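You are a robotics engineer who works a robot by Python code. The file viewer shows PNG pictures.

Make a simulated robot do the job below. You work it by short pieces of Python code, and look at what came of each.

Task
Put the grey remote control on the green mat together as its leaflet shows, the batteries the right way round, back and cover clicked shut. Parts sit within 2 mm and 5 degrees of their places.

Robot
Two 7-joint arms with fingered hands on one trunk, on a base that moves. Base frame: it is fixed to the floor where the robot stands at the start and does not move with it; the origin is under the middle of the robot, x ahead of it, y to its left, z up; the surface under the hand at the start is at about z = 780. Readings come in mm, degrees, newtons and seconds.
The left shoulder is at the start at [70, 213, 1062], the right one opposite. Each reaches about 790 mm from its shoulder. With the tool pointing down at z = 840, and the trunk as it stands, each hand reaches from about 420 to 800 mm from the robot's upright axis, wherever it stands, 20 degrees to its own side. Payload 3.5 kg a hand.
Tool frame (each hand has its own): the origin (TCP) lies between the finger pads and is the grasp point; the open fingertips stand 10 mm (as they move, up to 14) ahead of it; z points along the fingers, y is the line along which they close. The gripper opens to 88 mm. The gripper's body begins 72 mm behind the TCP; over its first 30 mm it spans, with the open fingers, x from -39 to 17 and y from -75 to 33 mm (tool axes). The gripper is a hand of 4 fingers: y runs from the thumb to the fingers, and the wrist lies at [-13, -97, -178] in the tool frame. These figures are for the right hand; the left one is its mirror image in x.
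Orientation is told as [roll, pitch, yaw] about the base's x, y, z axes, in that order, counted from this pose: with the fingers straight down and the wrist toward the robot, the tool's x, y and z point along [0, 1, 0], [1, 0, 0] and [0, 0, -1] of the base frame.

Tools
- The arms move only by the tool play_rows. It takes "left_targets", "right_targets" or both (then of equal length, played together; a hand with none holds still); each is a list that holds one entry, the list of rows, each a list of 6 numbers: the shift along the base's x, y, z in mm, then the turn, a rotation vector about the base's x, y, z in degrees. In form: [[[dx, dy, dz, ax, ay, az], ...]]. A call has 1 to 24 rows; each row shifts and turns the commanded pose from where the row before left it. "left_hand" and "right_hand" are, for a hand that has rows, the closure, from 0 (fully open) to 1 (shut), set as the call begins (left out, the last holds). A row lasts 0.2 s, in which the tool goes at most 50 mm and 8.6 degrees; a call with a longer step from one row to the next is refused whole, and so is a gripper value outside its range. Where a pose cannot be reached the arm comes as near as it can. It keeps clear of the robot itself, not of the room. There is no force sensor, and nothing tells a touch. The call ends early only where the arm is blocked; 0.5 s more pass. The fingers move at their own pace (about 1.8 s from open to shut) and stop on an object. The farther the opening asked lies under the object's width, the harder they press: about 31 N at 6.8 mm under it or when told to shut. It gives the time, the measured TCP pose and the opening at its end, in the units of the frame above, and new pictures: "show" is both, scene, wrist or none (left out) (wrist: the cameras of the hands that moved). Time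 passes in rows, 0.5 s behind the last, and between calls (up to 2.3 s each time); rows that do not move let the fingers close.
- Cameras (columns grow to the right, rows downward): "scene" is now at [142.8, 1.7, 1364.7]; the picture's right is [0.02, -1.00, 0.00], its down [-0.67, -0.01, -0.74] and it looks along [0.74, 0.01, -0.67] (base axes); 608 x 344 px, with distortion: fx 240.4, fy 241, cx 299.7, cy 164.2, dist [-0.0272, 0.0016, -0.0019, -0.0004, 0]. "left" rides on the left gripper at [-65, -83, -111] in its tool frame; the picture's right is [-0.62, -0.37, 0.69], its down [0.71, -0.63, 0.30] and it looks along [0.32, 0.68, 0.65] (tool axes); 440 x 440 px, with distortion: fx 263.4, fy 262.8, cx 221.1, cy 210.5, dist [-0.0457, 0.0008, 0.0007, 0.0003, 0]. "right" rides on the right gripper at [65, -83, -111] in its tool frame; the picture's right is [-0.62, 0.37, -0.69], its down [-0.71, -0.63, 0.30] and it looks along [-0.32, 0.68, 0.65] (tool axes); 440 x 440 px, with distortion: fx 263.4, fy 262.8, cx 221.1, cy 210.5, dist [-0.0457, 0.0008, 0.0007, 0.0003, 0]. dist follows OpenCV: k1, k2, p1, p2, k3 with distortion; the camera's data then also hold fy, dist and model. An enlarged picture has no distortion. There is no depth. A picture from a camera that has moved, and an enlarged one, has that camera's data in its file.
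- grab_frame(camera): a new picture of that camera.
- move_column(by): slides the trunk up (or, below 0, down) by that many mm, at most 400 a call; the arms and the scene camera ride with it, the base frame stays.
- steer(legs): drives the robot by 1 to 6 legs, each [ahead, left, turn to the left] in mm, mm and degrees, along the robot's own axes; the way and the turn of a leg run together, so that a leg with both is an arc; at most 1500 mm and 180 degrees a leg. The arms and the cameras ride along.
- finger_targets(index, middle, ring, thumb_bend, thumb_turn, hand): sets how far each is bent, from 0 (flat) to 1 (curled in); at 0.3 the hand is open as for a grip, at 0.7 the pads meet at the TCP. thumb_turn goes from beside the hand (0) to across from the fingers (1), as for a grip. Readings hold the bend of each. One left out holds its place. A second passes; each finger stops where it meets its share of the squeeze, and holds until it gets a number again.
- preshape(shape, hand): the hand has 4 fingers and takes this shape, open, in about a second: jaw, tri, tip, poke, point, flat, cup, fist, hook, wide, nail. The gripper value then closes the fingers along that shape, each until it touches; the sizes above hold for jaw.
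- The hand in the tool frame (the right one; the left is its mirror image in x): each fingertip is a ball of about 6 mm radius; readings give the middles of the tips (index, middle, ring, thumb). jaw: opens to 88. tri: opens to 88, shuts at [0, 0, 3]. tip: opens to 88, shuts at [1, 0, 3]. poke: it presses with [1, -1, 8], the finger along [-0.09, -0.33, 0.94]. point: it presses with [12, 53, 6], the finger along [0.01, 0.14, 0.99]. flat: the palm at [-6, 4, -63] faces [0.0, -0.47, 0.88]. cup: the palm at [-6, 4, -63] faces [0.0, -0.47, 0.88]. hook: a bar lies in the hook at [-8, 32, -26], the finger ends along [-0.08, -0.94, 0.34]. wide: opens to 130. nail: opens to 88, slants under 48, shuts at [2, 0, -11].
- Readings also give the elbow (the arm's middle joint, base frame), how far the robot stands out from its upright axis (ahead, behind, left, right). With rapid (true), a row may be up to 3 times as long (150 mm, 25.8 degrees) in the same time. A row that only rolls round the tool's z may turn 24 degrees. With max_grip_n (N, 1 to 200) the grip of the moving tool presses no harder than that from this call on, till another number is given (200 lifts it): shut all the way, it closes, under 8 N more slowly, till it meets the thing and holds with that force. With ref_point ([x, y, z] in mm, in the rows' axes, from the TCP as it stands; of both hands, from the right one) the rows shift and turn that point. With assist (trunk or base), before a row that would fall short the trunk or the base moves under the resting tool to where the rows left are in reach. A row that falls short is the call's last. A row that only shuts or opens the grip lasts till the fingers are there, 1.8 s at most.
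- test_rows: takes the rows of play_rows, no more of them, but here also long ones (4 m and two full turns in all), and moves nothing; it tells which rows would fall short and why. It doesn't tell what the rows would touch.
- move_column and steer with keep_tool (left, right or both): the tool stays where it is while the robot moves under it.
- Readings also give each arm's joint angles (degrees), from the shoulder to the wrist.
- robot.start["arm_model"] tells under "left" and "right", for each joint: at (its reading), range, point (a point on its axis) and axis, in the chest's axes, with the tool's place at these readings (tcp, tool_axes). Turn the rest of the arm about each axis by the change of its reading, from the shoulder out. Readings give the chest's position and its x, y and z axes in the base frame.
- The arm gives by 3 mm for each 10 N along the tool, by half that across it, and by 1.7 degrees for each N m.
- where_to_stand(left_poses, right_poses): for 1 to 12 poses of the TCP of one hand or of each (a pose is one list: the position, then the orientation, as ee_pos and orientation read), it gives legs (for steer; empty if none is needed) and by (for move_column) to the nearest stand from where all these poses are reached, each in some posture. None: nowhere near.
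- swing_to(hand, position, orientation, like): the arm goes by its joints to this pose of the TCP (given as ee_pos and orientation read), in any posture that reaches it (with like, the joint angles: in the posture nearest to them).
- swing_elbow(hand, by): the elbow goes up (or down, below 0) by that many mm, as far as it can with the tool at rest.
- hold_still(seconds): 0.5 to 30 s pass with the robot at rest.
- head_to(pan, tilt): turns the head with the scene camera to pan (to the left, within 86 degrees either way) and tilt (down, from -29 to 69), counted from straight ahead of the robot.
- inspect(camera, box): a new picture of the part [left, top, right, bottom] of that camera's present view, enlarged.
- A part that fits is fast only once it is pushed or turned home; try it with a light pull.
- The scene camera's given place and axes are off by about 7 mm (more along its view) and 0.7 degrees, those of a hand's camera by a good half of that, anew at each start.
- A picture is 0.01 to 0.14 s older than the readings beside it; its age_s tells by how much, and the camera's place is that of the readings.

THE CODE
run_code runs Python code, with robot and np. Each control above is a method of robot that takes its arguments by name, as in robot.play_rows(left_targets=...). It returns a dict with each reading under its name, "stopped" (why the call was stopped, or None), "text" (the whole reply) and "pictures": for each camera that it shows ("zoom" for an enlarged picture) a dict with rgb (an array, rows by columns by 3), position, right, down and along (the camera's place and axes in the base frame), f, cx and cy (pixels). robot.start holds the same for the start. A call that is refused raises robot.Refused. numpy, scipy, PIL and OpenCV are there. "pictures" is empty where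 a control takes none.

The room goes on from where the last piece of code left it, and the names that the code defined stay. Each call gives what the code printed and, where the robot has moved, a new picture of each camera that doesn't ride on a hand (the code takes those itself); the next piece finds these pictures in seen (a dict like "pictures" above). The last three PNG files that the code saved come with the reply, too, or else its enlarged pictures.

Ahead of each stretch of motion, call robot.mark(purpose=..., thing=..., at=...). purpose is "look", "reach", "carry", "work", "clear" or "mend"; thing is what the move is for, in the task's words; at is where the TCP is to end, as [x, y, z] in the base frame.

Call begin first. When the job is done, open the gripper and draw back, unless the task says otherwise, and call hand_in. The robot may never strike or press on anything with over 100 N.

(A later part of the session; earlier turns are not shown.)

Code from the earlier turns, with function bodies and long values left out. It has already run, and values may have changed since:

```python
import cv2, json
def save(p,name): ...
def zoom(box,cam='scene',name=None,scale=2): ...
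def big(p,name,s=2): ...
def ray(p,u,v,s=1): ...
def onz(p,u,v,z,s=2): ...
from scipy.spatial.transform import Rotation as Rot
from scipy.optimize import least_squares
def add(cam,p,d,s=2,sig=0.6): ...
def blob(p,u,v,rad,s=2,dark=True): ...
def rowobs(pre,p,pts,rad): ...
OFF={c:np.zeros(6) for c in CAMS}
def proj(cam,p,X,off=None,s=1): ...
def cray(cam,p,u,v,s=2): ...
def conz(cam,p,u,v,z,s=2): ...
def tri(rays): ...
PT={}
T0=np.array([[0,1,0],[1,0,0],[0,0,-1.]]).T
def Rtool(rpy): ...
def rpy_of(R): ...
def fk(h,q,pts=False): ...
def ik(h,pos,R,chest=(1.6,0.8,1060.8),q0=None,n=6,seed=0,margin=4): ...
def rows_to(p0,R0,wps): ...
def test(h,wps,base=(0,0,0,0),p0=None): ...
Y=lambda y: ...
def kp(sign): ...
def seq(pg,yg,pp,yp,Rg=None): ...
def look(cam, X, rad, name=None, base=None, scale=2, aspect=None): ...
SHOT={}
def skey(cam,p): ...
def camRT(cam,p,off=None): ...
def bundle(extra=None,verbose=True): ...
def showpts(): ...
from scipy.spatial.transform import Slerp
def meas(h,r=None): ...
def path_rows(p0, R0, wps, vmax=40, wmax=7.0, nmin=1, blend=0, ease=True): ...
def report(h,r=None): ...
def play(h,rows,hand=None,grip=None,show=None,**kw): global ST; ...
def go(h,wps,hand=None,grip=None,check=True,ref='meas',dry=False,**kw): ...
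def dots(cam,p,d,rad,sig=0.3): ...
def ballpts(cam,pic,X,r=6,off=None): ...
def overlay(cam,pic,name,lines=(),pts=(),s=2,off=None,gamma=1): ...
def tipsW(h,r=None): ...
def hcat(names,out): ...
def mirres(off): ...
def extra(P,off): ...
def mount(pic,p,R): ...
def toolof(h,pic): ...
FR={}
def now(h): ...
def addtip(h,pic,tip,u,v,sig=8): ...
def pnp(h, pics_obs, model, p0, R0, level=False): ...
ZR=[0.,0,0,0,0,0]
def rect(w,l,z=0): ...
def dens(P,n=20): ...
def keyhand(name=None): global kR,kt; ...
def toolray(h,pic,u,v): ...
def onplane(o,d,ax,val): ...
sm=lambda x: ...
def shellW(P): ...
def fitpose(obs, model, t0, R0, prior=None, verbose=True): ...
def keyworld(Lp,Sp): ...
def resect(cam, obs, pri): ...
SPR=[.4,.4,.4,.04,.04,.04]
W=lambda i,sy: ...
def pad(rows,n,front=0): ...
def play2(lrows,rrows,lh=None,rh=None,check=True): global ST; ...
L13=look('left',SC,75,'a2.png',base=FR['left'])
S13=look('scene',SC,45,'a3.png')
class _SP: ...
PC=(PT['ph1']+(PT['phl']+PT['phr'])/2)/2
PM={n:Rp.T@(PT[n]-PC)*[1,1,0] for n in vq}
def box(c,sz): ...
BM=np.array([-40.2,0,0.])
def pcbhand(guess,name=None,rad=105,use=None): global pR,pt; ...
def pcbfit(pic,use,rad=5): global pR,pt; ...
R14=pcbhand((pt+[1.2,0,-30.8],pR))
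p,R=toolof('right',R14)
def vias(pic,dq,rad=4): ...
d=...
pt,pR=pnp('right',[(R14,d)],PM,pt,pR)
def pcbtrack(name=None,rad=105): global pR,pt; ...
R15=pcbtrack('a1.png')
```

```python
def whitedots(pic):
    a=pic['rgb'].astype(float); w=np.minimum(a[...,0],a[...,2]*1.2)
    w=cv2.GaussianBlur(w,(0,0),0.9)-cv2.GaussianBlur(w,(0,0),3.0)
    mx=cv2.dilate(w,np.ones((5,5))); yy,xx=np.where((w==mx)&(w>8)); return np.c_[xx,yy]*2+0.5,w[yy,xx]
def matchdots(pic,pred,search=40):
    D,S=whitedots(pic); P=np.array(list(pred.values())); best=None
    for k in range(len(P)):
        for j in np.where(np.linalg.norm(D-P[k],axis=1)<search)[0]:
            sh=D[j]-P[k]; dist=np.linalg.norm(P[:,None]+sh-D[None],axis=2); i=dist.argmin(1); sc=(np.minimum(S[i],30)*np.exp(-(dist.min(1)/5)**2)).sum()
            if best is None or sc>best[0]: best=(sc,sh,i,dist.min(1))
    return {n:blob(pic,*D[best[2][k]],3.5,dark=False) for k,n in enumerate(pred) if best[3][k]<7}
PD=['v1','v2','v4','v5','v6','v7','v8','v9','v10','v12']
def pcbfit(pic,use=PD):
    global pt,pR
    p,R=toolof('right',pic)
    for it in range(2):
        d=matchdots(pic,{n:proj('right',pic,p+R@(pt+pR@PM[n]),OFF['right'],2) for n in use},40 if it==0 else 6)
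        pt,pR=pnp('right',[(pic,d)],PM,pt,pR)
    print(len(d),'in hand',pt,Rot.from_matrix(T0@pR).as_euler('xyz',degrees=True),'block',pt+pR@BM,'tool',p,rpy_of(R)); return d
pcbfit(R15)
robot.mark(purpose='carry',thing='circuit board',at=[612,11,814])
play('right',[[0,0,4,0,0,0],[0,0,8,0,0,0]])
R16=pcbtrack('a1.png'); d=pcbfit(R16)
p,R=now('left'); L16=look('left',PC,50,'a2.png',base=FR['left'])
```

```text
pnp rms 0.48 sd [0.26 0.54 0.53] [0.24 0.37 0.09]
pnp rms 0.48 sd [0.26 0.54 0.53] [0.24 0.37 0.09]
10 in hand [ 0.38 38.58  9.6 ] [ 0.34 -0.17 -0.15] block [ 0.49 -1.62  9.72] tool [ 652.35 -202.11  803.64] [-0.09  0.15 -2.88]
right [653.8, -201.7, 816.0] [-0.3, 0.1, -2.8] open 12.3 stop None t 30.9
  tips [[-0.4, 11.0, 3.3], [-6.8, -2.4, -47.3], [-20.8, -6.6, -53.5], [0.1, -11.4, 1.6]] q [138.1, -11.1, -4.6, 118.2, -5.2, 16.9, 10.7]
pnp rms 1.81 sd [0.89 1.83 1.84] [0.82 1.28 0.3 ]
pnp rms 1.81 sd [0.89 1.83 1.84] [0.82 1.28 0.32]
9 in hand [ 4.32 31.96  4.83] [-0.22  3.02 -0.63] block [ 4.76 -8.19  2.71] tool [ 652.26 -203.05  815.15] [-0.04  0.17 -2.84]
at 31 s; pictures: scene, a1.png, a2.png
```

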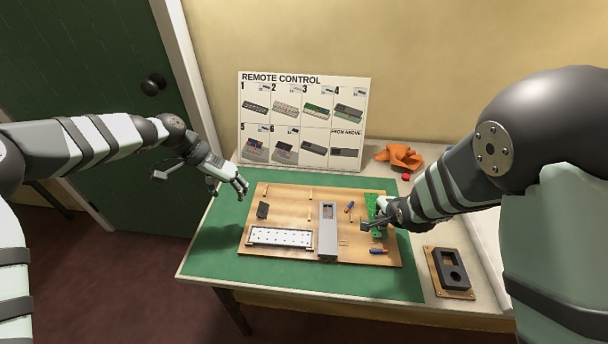

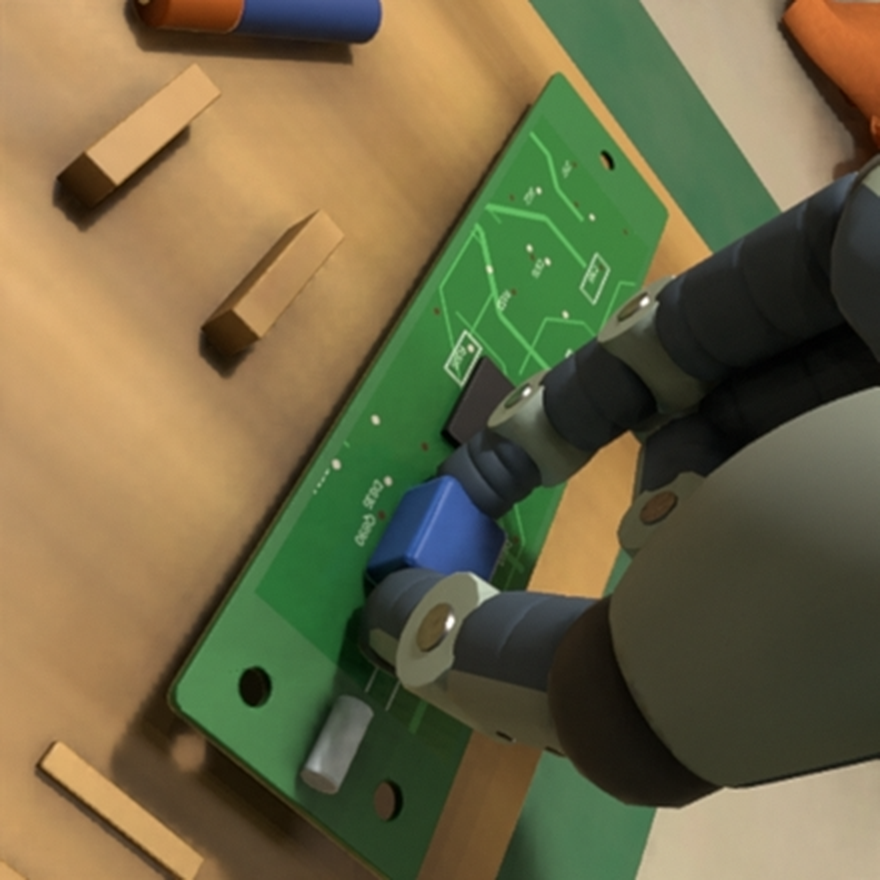

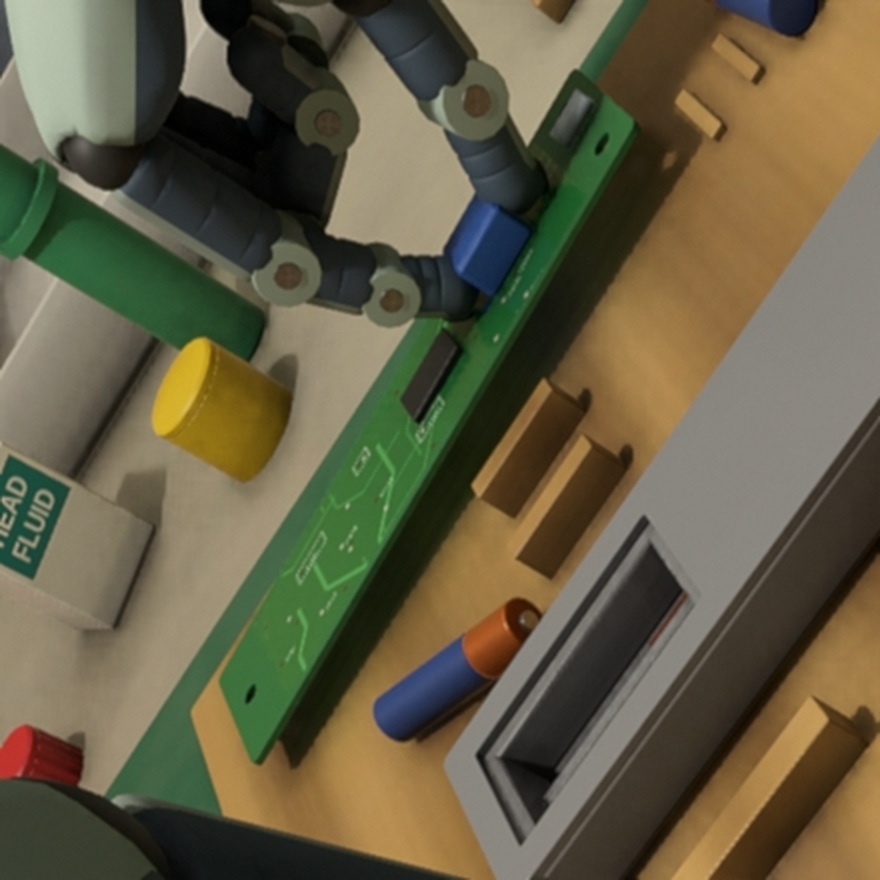

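```python
d=vias(R16,dict(v1=(591,217),v2=(565,315),v4=(538,190),v5=(529,248),v6=(547,261),v7=(489,269),v8=(375,419),v9=(336,464),v10=(388,481),v12=(470,348))); d.update(hl=(255,686),hr=(387,801),h1=(607,160))
pt,pR=pnp('right',[(R16,d)],PM,[0,39,11],T0.T); print(pt,Rot.from_matrix(T0@pR).as_euler('xyz',degrees=True),'block',pt+pR@BM)
p,R=toolof('right',R16)
tp,Rp_=fitpose([('right',R16,d,1.0),('left',L16,dict(h1=(250,694),hl=(602,143)),0.7)],PM,p+R@pt,R@pR)
print([ (tp+Rp_@np.array([x,0,-1.6])) for x in(77,-77)])
```

```text
pnp rms 0.79 sd [0.11 0.18 0.2 ] [0.11 0.31 0.07]
[ 0.85 38.86 10.87] [-0.19  1.88  0.75] block [ 0.32 -1.31  9.55]
fit rms 4.42 pos [ 692.34 -204.8   803.33] rpy [ 0.06  1.54 -1.77]
[array([ 769.24, -207.17,  799.65]), array([ 615.37, -202.42,  803.8 ])]
at 31 s; pictures: none, as the robot has not moved
```

```python
SY=np.degrees(np.arctan2(*((PT['qf0']+PT['qn0']-PT['qf5']-PT['qn5']+PT['sf0']+PT['sn0']-PT['sf5']-PT['sn5'])[[1,0]])))-90; Rs=Rot.from_euler('z',SY,degrees=True).as_matrix(); print(SY)
SC=np.array([614.9,50.6,801.2])
def tool_for(Xw,Rw,t_in,R_in):
    R=Rw@R_in.T; return np.array(Xw,float)-R@t_in,R
Rz=lambda a:Rot.from_euler('z',a,degrees=True).as_matrix()
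pT,RT=tool_for([SC[0],SC[1],816],Rz(SY+90),pt,pR); print(pT,rpy_of(RT))
p0=np.array([653.0,-202.4,815.6]); R0_=Rtool([-0.15,0.13,-2.83])
n=15; t=np.arange(1,n+1)/n
s=sm((t-0.07)/0.93); w=np.r_[0,0.4,0.8,np.ones(10),0.7,0.35]; sr=np.cumsum(w)/w.sum()
sl=Slerp([0,1],Rot.from_matrix([R0_,RT]))
z=p0[2]+(848-p0[2])*np.sin(np.clip(t/0.24,0,1)*np.pi/2)+(pT[2]-848)*sm((t-0.68)/0.32)
wps=[(np.r_[p0[:2]+(pT[:2]-p0[:2])*s[i],z[i]],sl(min(1,sr[i])).as_matrix()) for i in range(n)]
rows=rows_to(p0,R0_,wps); print(np.abs(rows).max(0))
tt=robot.test_rows(right_targets=[rows])['text']; print(tt)
if 'every row' in tt:
    play('right',rows); R17=pcbtrack('a1.png'); S17=look('scene',SC,45,'a2.png'); now('left'); L17=look('left',SC+[0,0,8],75,'a3.png',base=FR['left'])
```

```text
-3.7054797048903083
[612.74  11.45 825.59] [ 0.21 -1.87 85.54]
[ 4.3  22.85 13.69  0.14  0.11  7.21]
every row is in reach
right fingertips at the last pose, as now bent (base frame): [[614.0, 23.0, 823.0], [620.0, 6.0, 873.0], [633.0, 2.0, 878.0], [612.0, 0.0, 823.0]]
right [613.0, 11.3, 825.9] [0.4, -2.2, 85.7] open 12.4 stop None t 34.4
  tips [[-0.4, 11.0, 3.3], [-6.9, -2.2, -49.0], [-21.1, -3.7, -54.9], [0.1, -11.4, 1.6]] q [128.5, -11.8, 4.5, 94.0, -42.8, -15.0, -54.7]
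at 34 s; pictures: scene, a1.png, a2.png, a3.png
```

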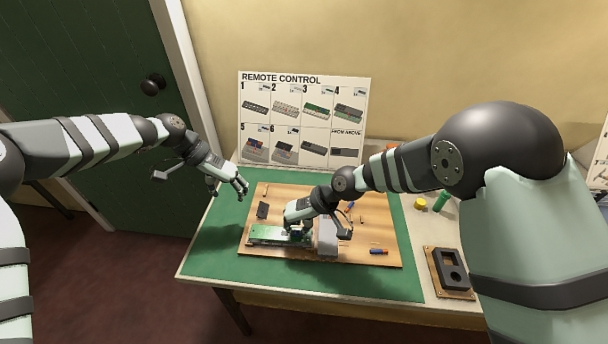

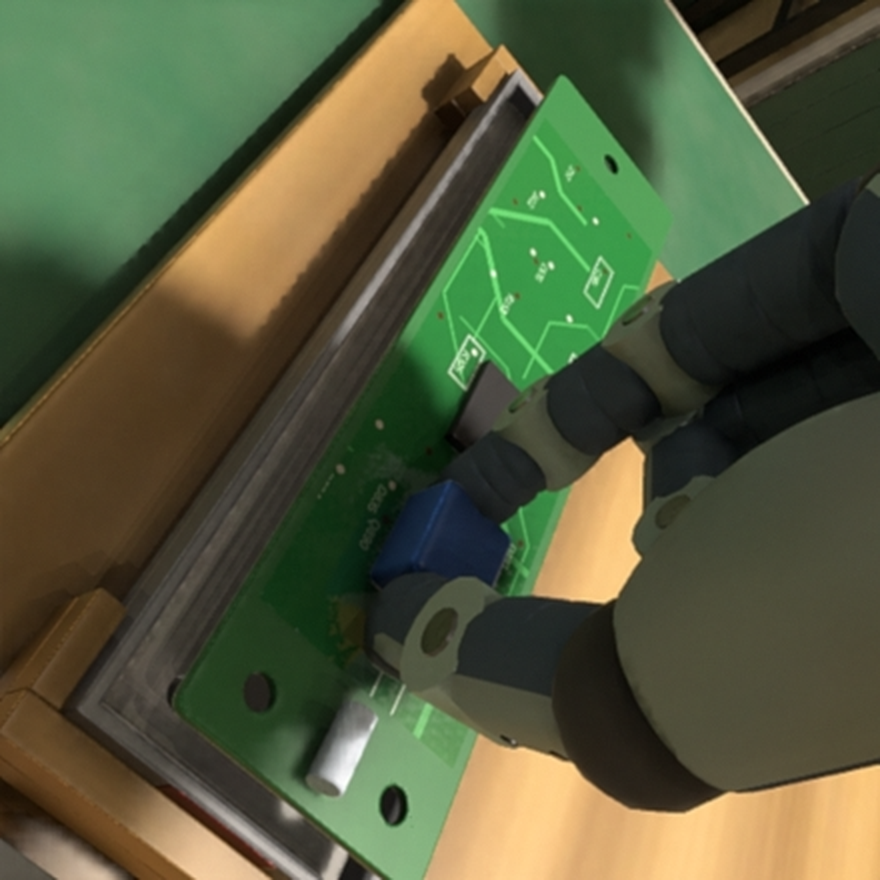

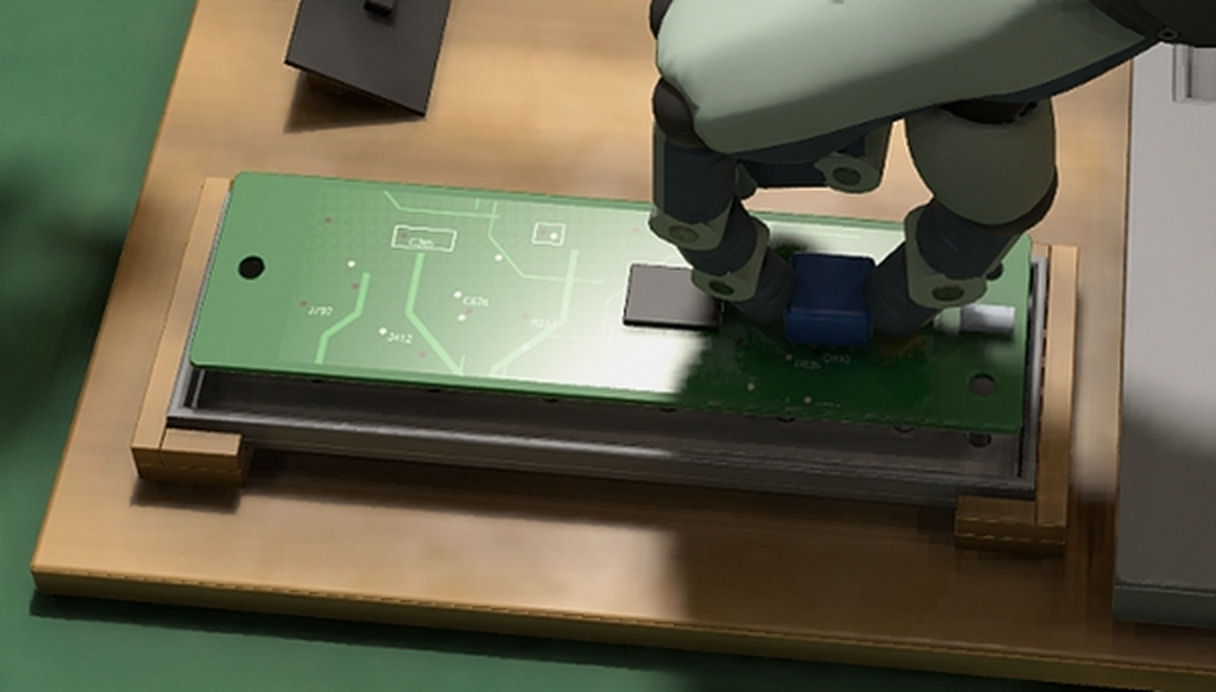

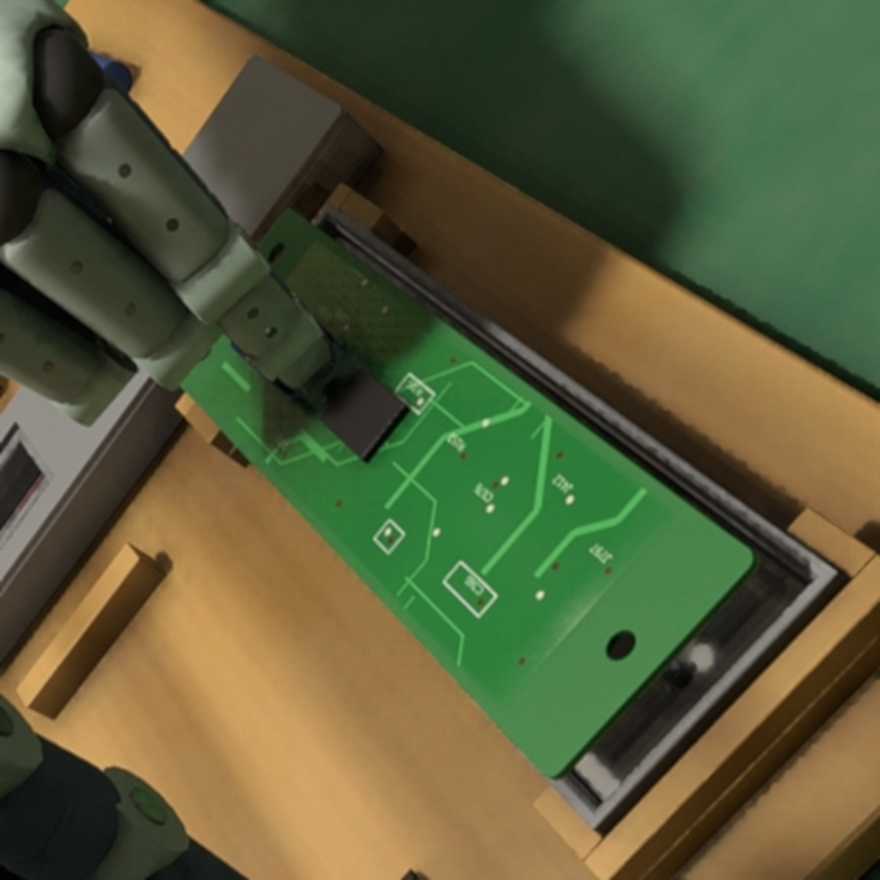

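```python
def grad(g):
    g=np.log(cv2.GaussianBlur(g.astype(np.float32),(0,0),0.8)+8); return g
def tie(cam,pic,ref,pts,z=800,half=9,search=14,pri=None,extra_obs=()):
    gn=grad(cv2.cvtColor(pic['rgb'],cv2.COLOR_RGB2GRAY)); gr=grad(cv2.cvtColor(ref['rgb'],cv2.COLOR_RGB2GRAY)); ob=[]
    for q in pts:
        zz=q[2] if len(q)>2 else z
        X=conz(cam,ref,q[0],q[1],zz); u,v=proj(cam,pic,X,OFF[cam])
        # warp a patch of the reference into this picture through the level plane
        c=np.array([[u-half,v-half],[u+half,v-half],[u+half,v+half],[u-half,v+half]])
        R,t=camRT(cam,pic,OFF[cam]); dd=(R@np.c_[(c[:,0]-pic['cx'])/pic['f'],(c[:,1]-pic['cy'])/pic['f'],np.ones(4)].T).T; Xc=t+dd*((zz-t[2])/dd[:,2])[:,None]
        H=cv2.getPerspectiveTransform(np.float32(proj(cam,ref,Xc)),np.float32([[0,0],[2*half,0],[2*half,2*half],[0,2*half]]))
        T=cv2.warpPerspective(gr,H,(2*half+1,2*half+1),flags=cv2.INTER_CUBIC,borderMode=cv2.BORDER_REPLICATE)
        if not(half<u<gn.shape[1]-half and half<v<gn.shape[0]-half): continue
        Wn=cv2.getRectSubPix(gn,(2*(half+search)+1,)*2,(float(u),float(v))); m=cv2.matchTemplate(Wn,T,cv2.TM_CCOEFF_NORMED)
        j,i=np.unravel_index(m.argmax(),m.shape)
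        if m.max()<0.85 or min(i,j)==0 or max(i,j)==2*search: continue
        dx=0.5*(m[j,i-1]-m[j,i+1])/(m[j,i-1]-2*m[j,i]+m[j,i+1]); dy=0.5*(m[j-1,i]-m[j+1,i])/(m[j-1,i]-2*m[j,i]+m[j+1,i])
        ob.append((pic,X,(2*(u+i-search+dx)+.5,2*(v+j-search+dy)+.5),0.7))
    pri=np.array(pri or (SPR if cam=='scene' else [1,1,1,.1,.1,.1]))
    def res(x): return np.concatenate([(proj(cam,p,X,OFF[cam]+x,2)-uv)/sg for p,X,uv,sg in ob]+[x/pri])
    s=least_squares(res,np.zeros(6),loss='soft_l1'); SHOT[skey(cam,pic)]=s.x
    print('tie',cam,len(ob),'of',len(pts),s.x,'med res px',round(float(np.median(np.abs(s.fun[:-6]))*0.7),2) if ob else None); return s.x
STAT_L=[(776,490,803),(846,537,803),(503,787,803),(552,846,803),(102,527,801),(148,388,803),(312,166,803),(225,39,809),(20,698,801),(757,515,803)]
STAT_S=[(30,568,793),(131,445,803),(205,178,803),(284,63,809),(424,115,793),(1063,523,803),(955,512,803),(980,119,801),(1076,245,803),(1114,575,809),(240,452,803)]
tie('left',L17,L13,STAT_L); tie('scene',S17,S13,STAT_S)
dl=vias(L17,dict(v1=(540,595),v2=(436,532),v4=(570,499),v5=(504,481),v6=(490,509),v7=(486,423),v12=(420,402),v8=(384,310),v9=(363,283))); dl.update(h1=blob(L17,621,645,10),hl=(277,252))
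ds=vias(S17,dict(v1=(351,263),v2=(499,257),v4=(382,331),v5=(461,317),v6=(458,294),v8=(751,386),v9=(807,400),v10=(788,357)),3); ds.update(h1=blob(S17,251,267,9),hl=(983,385))
dr=vias(R17,dict(v1=(595,221),v2=(569,319),v4=(542,194),v5=(533,252),v6=(551,265),v7=(493,273),v8=(379,424),v9=(340,469),v10=(392,486),v12=(474,352))); dr.update(hl=(259,692),hr=(393,806),h1=(611,164))
pt,pR=pnp('right',[(R17,dr)],PM,pt,pR); print(pt,Rot.from_matrix(T0@pR).as_euler('xyz',degrees=True))
p,R=toolof('right',R17); print('by hand',p+R@pt,Rot.from_matrix(R@pR).as_euler('xyz',degrees=True))
tp,Rp_=fitpose([('left',L17,dl,0.7),('scene',S17,ds,0.7)],PM,p+R@pt,R@pR)
print('holes in shell frame',[Rs.T@(tp+Rp_@PM[n]-SC) for n in('h1','hl','hr')]); print('pins',[Rs.T@(PT[n]-SC) for n in('pin1','pinn','pinf')])
```

```text
tie left 8 of 10 [ 0.79 -0.3  -0.47  0.08  0.05 -0.04] med res px 0.25
tie scene 8 of 11 [-0.01 -0.04  0.2   0.01 -0.   -0.02] med res px 0.15
pnp rms 0.83 sd [0.11 0.19 0.21] [0.12 0.33 0.07]
[ 0.98 38.65 10.6 ] [-0.53  2.02  0.81]
by hand [615.1   49.83 817.54] [-0.2  -0.1  86.47]
fit rms 0.81 pos [617.02  50.15 817.13] rpy [-0.66 -0.07 86.51]
holes in shell frame [array([ 1.89, 68.77, 16.03]), array([ -9.58, -69.48,  15.71]), array([ 14.39, -69.29,  15.96])]
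pins [array([-0.13, 69.09,  5.18]), array([-11.85, -68.94,   5.17]), array([ 11.8 , -68.76,   5.19])]
at 34 s; pictures: none, as the robot has not moved
```

```python
resect('right',[(R17,tp+Rp_@PM[n],dr[n],0.8) for n in dr],[1.5,1.5,1.5,.15,.15,.15])
print('shell corners in right cam',[proj('right',R17,shellW([x,y,5.0]),s=2) for x,y in[(-24,-80),(-24,80)]],'seen (75,712),(518,70)')
def corr(h,t_obj,R_obj,t_des,R_des,ptool):
    # rigid correction as a tool shift and turn
    dR=R_des@R_obj.T; dp=t_des+dR@(ptool-t_obj)-ptool
    return np.r_[dp,np.degrees(Rot.from_matrix(dR).as_rotvec())]
c=corr('right',tp,Rp_,np.array([SC[0],SC[1],810.3]),Rz(SY+90),tp-Rp_@pR.T@pt); print(c)
play('right',[list(c*[.6,.6,.45,.5,.5,.5]),list(c*[.4,.4,.55,.5,.5,.5])])
def pcbworld(t0,R0,names=('a2.png','a3.png')):
    global Sx,Lx
    Sx=look('scene',SC,45,names[0]); now('left'); Lx=look('left',SC+[0,0,8],75,names[1],base=FR['left'])
    tie('left',Lx,L13,STAT_L); tie('scene',Sx,S13,STAT_S)
    dl=matchdots(Lx,{n:proj('left',Lx,t0+R0@PM[n],s=2) for n in['v1','v2','v4','v5','v6','v7','v12','v8','v9']},22)
    ds=matchdots(Sx,{n:proj('scene',Sx,t0+R0@PM[n],s=2) for n in['v1','v2','v4','v5','v6','v8','v9','v10']},22)
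    print(len(dl),len(ds))
    tp,Rp_=fitpose([('left',Lx,dl,0.7),('scene',Sx,ds,0.7)],PM,t0,R0)
    print('holes in shell frame',[Rs.T@(tp+Rp_@PM[n]-SC) for n in('h1','hl','hr')]); return tp,Rp_
tp,Rp_=pcbworld(np.array([SC[0],SC[1],810.3]),Rz(SY+90))
```

```text
resect right [ 0.91  1.11  1.17 -0.03  0.03 -0.11] res [-0.7  0.3 -0.2 -1.1  2.8 -0.4 -0.7  0.3  2.3 -0.8 -2.   0.6  0.7 -0.6
 -1.  -0.  -0.   0.3 -1.   1.4 -0.5  0.2  1.2 -0.5 -0.9  0.5]
shell corners in right cam [array([ 69.69, 707.81]), array([513.37,  69.27])] seen (75,712),(518,70)
[-2.16  0.46 -6.79 -0.03  0.66 -0.21]
right [610.7, 12.0, 819.8] [0.9, -2.0, 85.6] open 12.4 stop None t 35.3
  tips [[-0.4, 11.0, 3.3], [-6.9, -2.2, -49.0], [-21.1, -3.7, -54.9], [0.1, -11.4, 1.6]] q [127.5, -12.0, 4.5, 93.9, -42.6, -14.7, -54.7]
tie left 9 of 10 [ 0.75 -0.25 -0.15  0.11  0.03 -0.05] med res px 0.25
tie scene 9 of 11 [ 0.06 -0.16  0.09  0.01 -0.   -0.05] med res px 0.24
9 8
fit rms 0.68 pos [614.45  51.01 809.35] rpy [-0.28  0.1  86.43]
holes in shell frame [array([-0.64, 69.46,  8.04]), array([-12.29, -68.78,   8.21]), array([ 11.68, -68.62,   8.3 ])]
at 35 s; pictures: scene, a2.png, a3.png
```

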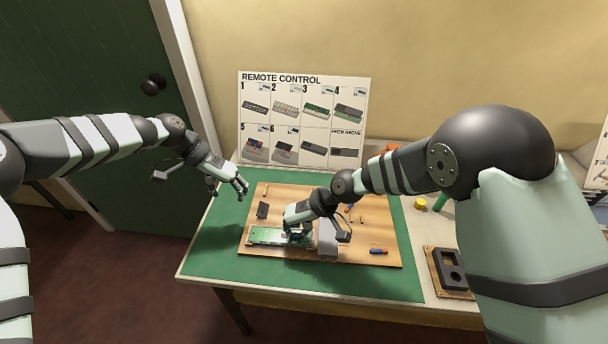

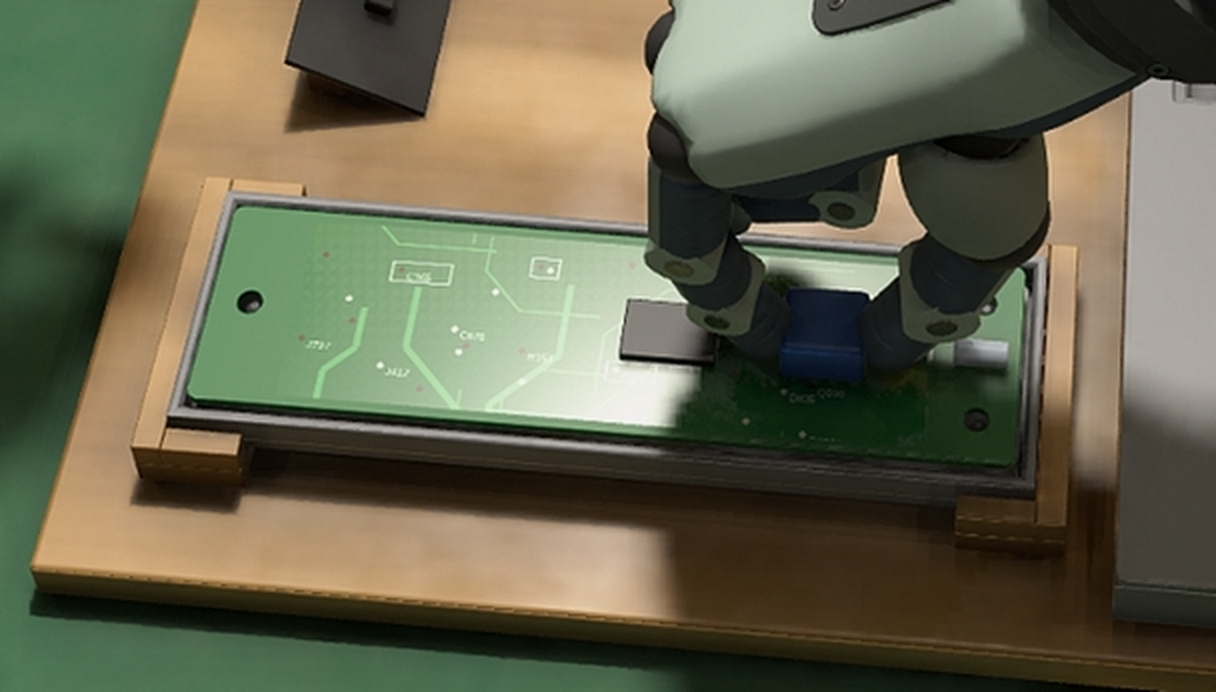

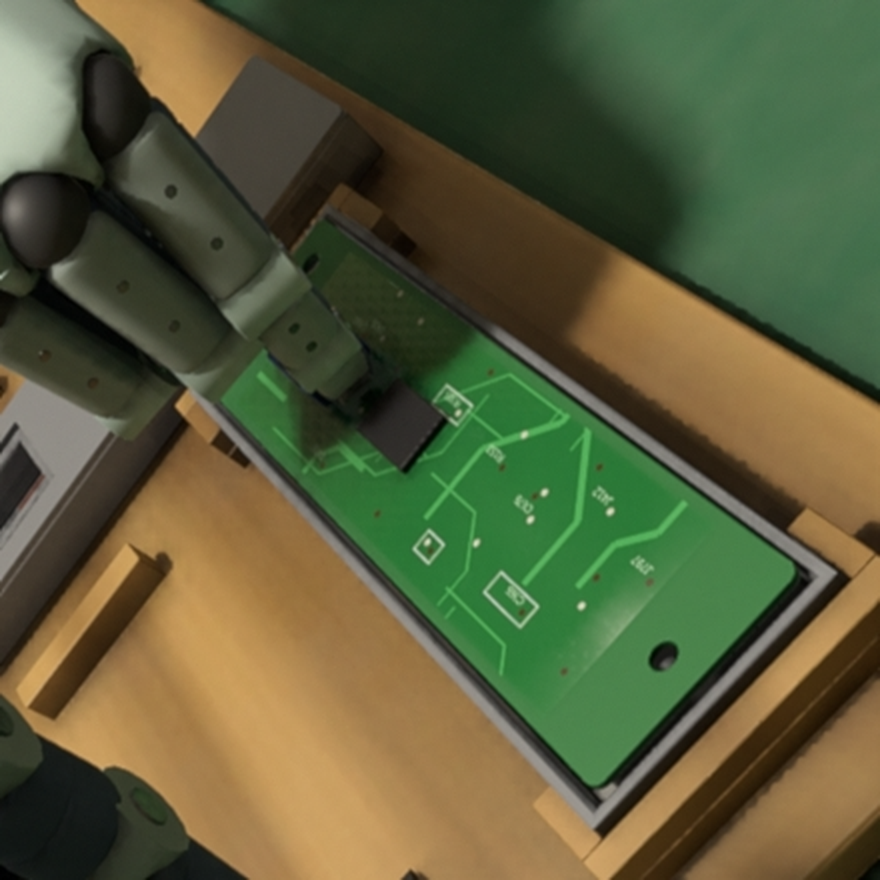

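```python
robot.mark(purpose='carry',thing='circuit board',at=[611,11,814])
play('right',[[0.35,-0.3,-1.5,0,0.1,-0.1],[0,0,-2,0,0,0],[0,0,-1.4,0,0,0]])
tp,Rp_=pcbworld(np.array([SC[0],SC[1],804.5]),Rz(SY+90))
```

```text
right [610.5, 10.9, 814.4] [1.0, -1.9, 85.1] open 12.3 stop None t 36.3
  tips [[0.1, 7.4, 1.3], [-6.9, -2.2, -49.0], [-21.1, -3.7, -54.9], [-0.4, -9.3, 1.1]] q [126.8, -12.1, 4.4, 93.9, -42.3, -14.0, -54.7]
tie left 8 of 10 [ 0.99 -0.2   0.03  0.15  0.   -0.07] med res px 0.29
tie scene 8 of 11 [ 0.04 -0.05  0.15  0.01  0.01 -0.02] med res px 0.14
9 8
fit rms 0.65 pos [614.54  50.38 804.66] rpy [-0.54  0.27 86.12]
holes in shell frame [array([-0.13, 68.83,  3.15]), array([-12.54, -69.33,   3.67]), array([ 11.43, -69.31,   3.87])]
at 36 s; pictures: scene, a2.png, a3.png
```

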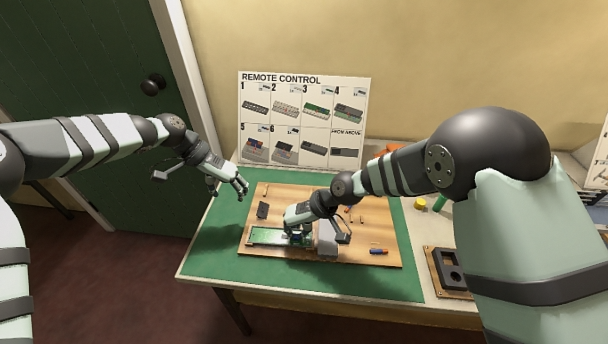

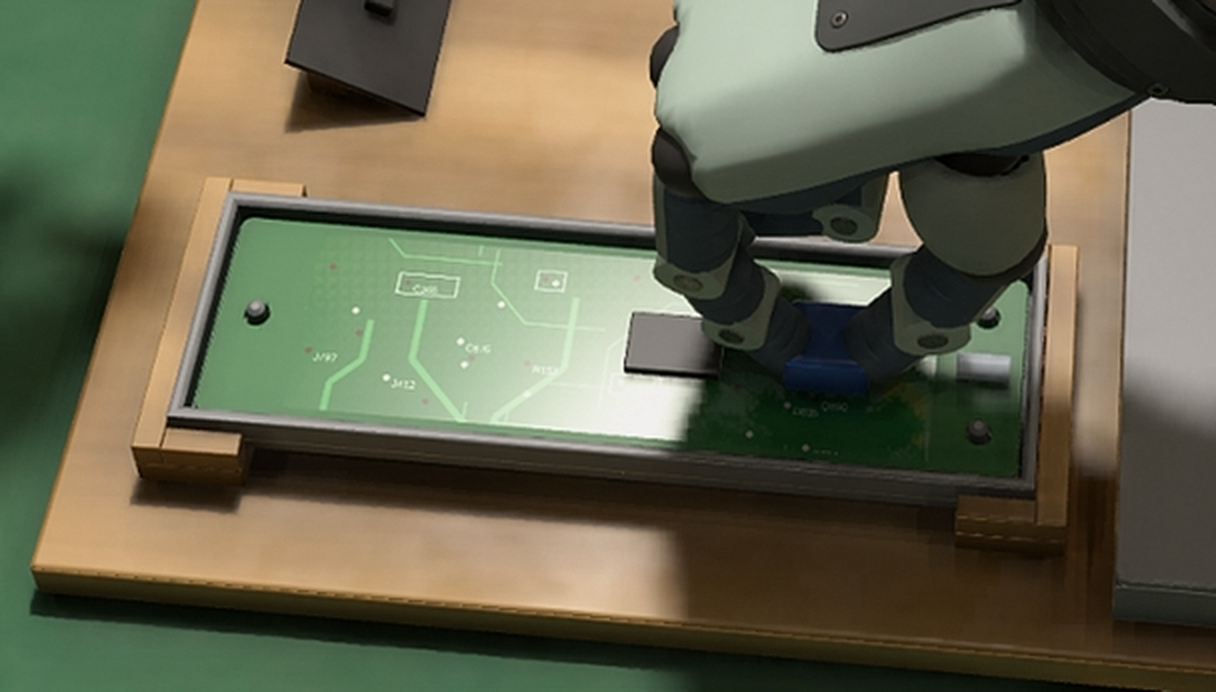

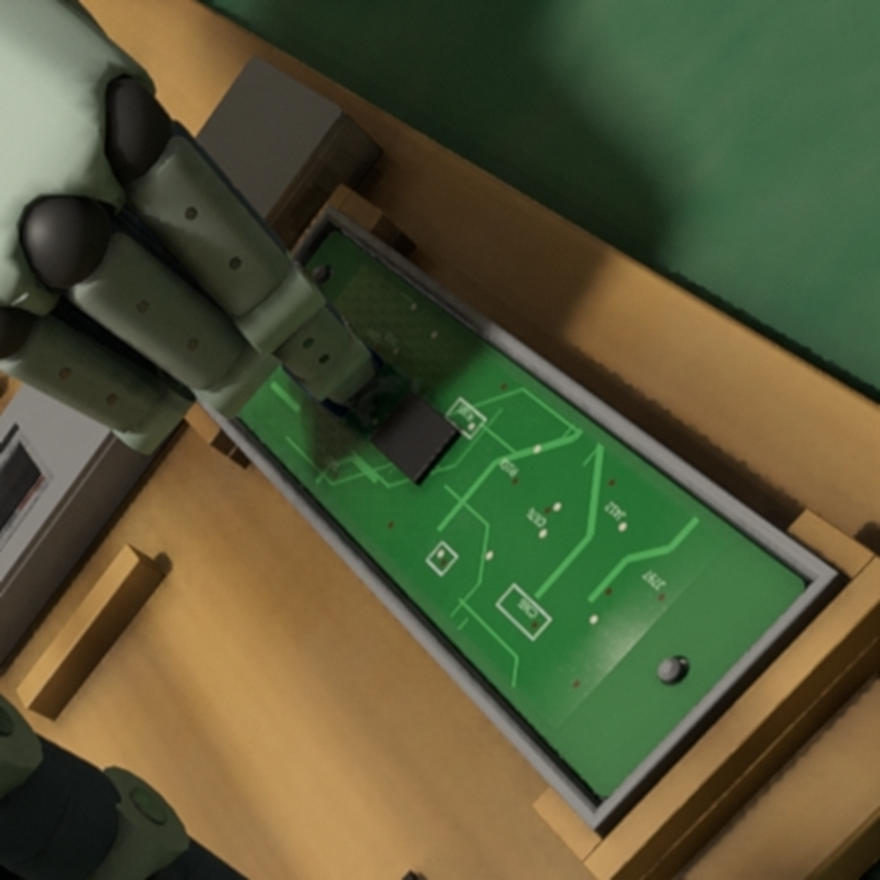

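```python
robot.mark(purpose='clear',thing='circuit board',at=[611,11,814])
play('right',[ZR],hand=0.70,grip=200)
v=PT['bFL']-PT['bNL']; BY=np.degrees(np.arctan2(v[1],v[0])); BC=(PT['bFR']+PT['bNL'])/2; print(BY,BC)
Rb=Rz(BY); gB=BC+Rb@np.array([8,0,0]); print(gB)
robot.mark(purpose='reach',thing='back of the remote control',at=[654,-71,806])
pr0,Rr0=meas('right')
rrows=path_rows(pr0,Rr0,[(pr0+[0,0,32],Y(86)),([690,-215,900],Y(60))],vmax=30,blend=1)
lrows=path_rows(*meas('left'),[([660,-40,868],Y(BY-90)),([gB[0],gB[1],845],Y(BY-90))],vmax=30,blend=1)
print(len(rrows),len(lrows))
play2(pad(lrows,len(lrows)+4,front=4),rrows,lh=0.30)
p,R=now('left'); big(FR['left'],'a1.png'); p,R=now('right'); big(FR['right'],'a2.png'); S20=look('scene',SC,45,'a3.png')
```

```text
right [611.7, 11.6, 815.3] [1.0, -1.9, 85.1] open 26.8 stop None t 38.0
  tips [[0.4, 17.8, 2.4], [-7.1, -3.4, -40.0], [-21.7, -5.7, -46.9], [-0.4, -19.2, 2.6]] q [126.8, -12.1, 4.5, 93.7, -42.2, -14.1, -54.6]
-3.6184706280325067 [645.77 -70.28 809.49]
[653.76 -70.79 809.49]
11 11
left [652.2, -68.9, 845.7] [-0.2, 0.0, -93.8] open 64.8 stop None t 42.3
  tips [[-7.1, 37.4, 4.0], [7.5, 36.6, 3.3], [20.6, -5.3, -45.9], [-0.7, -36.6, 3.2]] q [117.7, 2.8, 36.7, 78.4, -3.9, -37.2, -76.6]
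right [689.6, -216.0, 899.6] [0.4, 0.1, 60.3] open 27.5 stop None t 42.3
  tips [[0.2, 18.4, 3.3], [-7.1, -3.4, -40.0], [-21.7, -5.7, -46.9], [-0.1, -20.6, 2.4]] q [136.6, 12.4, -10.1, 89.8, -39.6, -28.8, -51.4]
at 42 s; pictures: scene, a1.png, a2.png, a3.png
```

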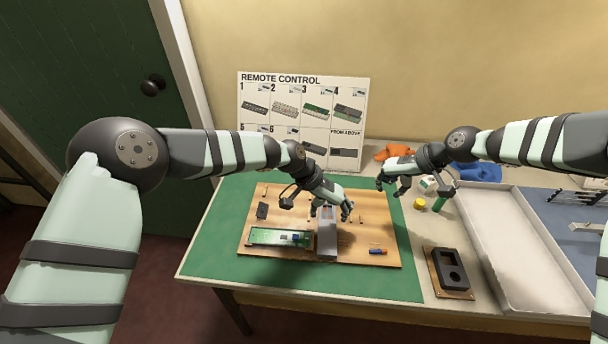

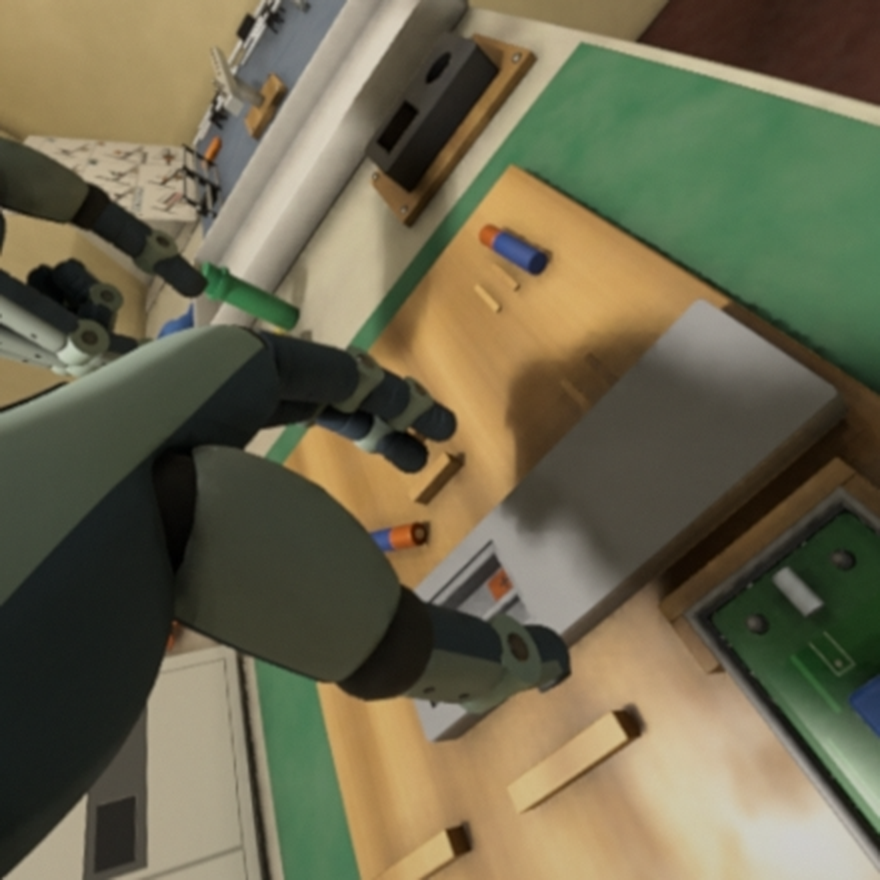

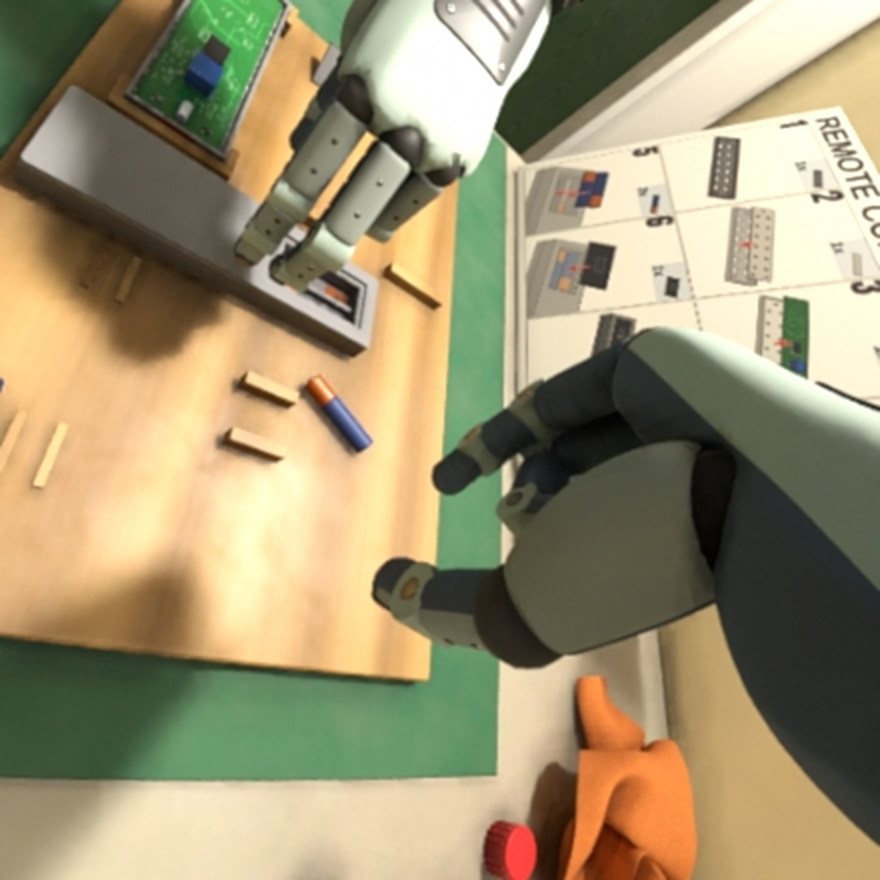

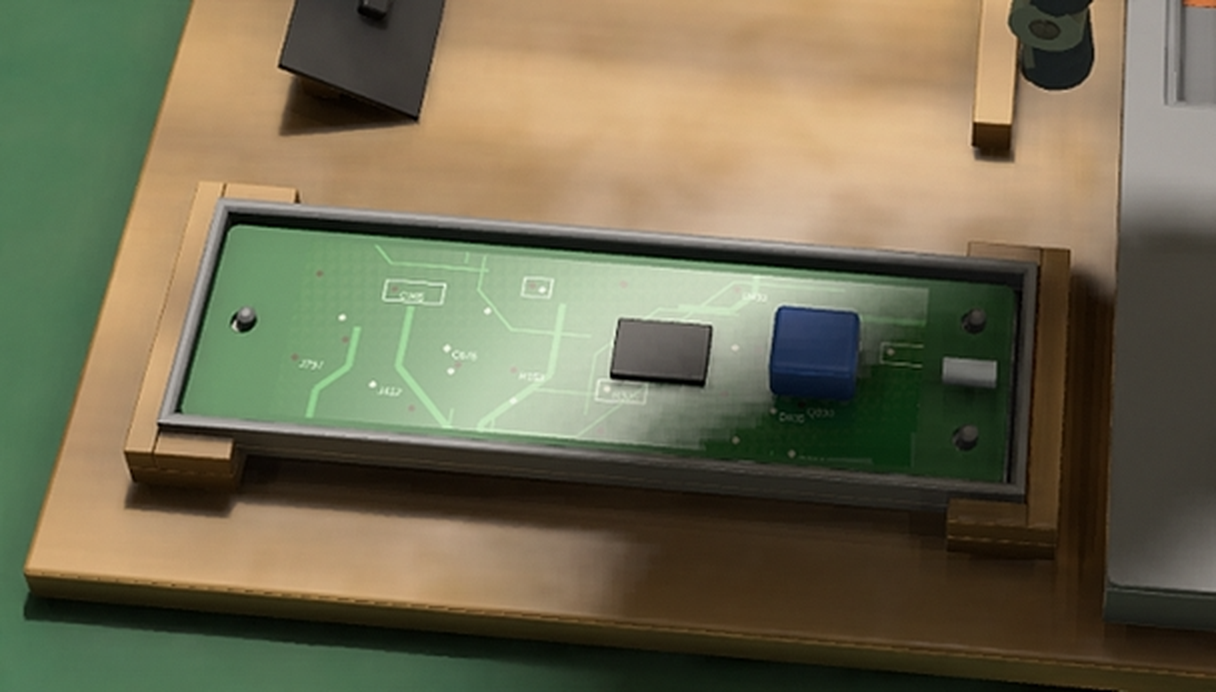

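```python
tie('scene',S20,S13,STAT_S)
ds=vias(S20,dict(v1=(342,317),v2=(487,311),v4=(373,384),v5=(451,371),v6=(446,348),v8=(736,440),v9=(791,453),v10=(773,411),v3=(735,347),v11=(890,352)),3)
tp,Rp_=fitpose([('scene',S20,ds,0.7)],PM,np.array([SC[0],SC[1],804.5]),Rz(SY+90),prior=lambda t,R:[(t[2]-804.5)/0.05,R[2,0]/0.001,R[2,1]/0.001])
print('old',[Rs.T@(conz('scene',S13,*q,806.4)-SC) for q in [(255,304),(986,307),(977,423),(233,193),(1046,257),(1034,487),(167,415)]])
print('new',[Rs.T@(conz('scene',S20,*q,806.4)-SC) for q in [(245,313),(975,316),(967,432),(221,198),(1038,263),(1025,493),(159,421)]])
L20a=look('left',[590,-50,803],75,'a1.png',base=FR['left']); R20a=look('right',[590,-50,803],62,'a2.png',base=FR['right']); S20b=look('scene',[580,-65,805],22,'a3.png')
```

```text
tie scene 8 of 11 [ 0.15 -0.15  0.1   0.    0.01 -0.01] med res px 0.28
fit rms 0.54 pos [614.1   51.49 804.5 ] rpy [-0.   -0.   86.37]
old [array([ 0.48, 68.99,  5.2 ]), array([ 12.54, -69.18,   5.2 ]), array([-11.56, -69.07,   5.2 ]), array([24.02, 78.88,  5.2 ]), array([ 24.36, -79.98,   5.2 ]), array([-23.24, -80.21,   5.2 ]), array([-23.61,  79.84,   5.2 ])]
new [array([-0.44, 69.42,  5.2 ]), array([ 11.52, -68.55,   5.2 ]), array([-12.49, -68.68,   5.2 ]), array([23.89, 79.96,  5.2 ]), array([ 24.  , -79.85,   5.2 ]), array([-23.54, -79.98,   5.2 ]), array([-23.84,  80.02,   5.2 ])]
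at 42 s; pictures: a1.png, a2.png, a3.png
```

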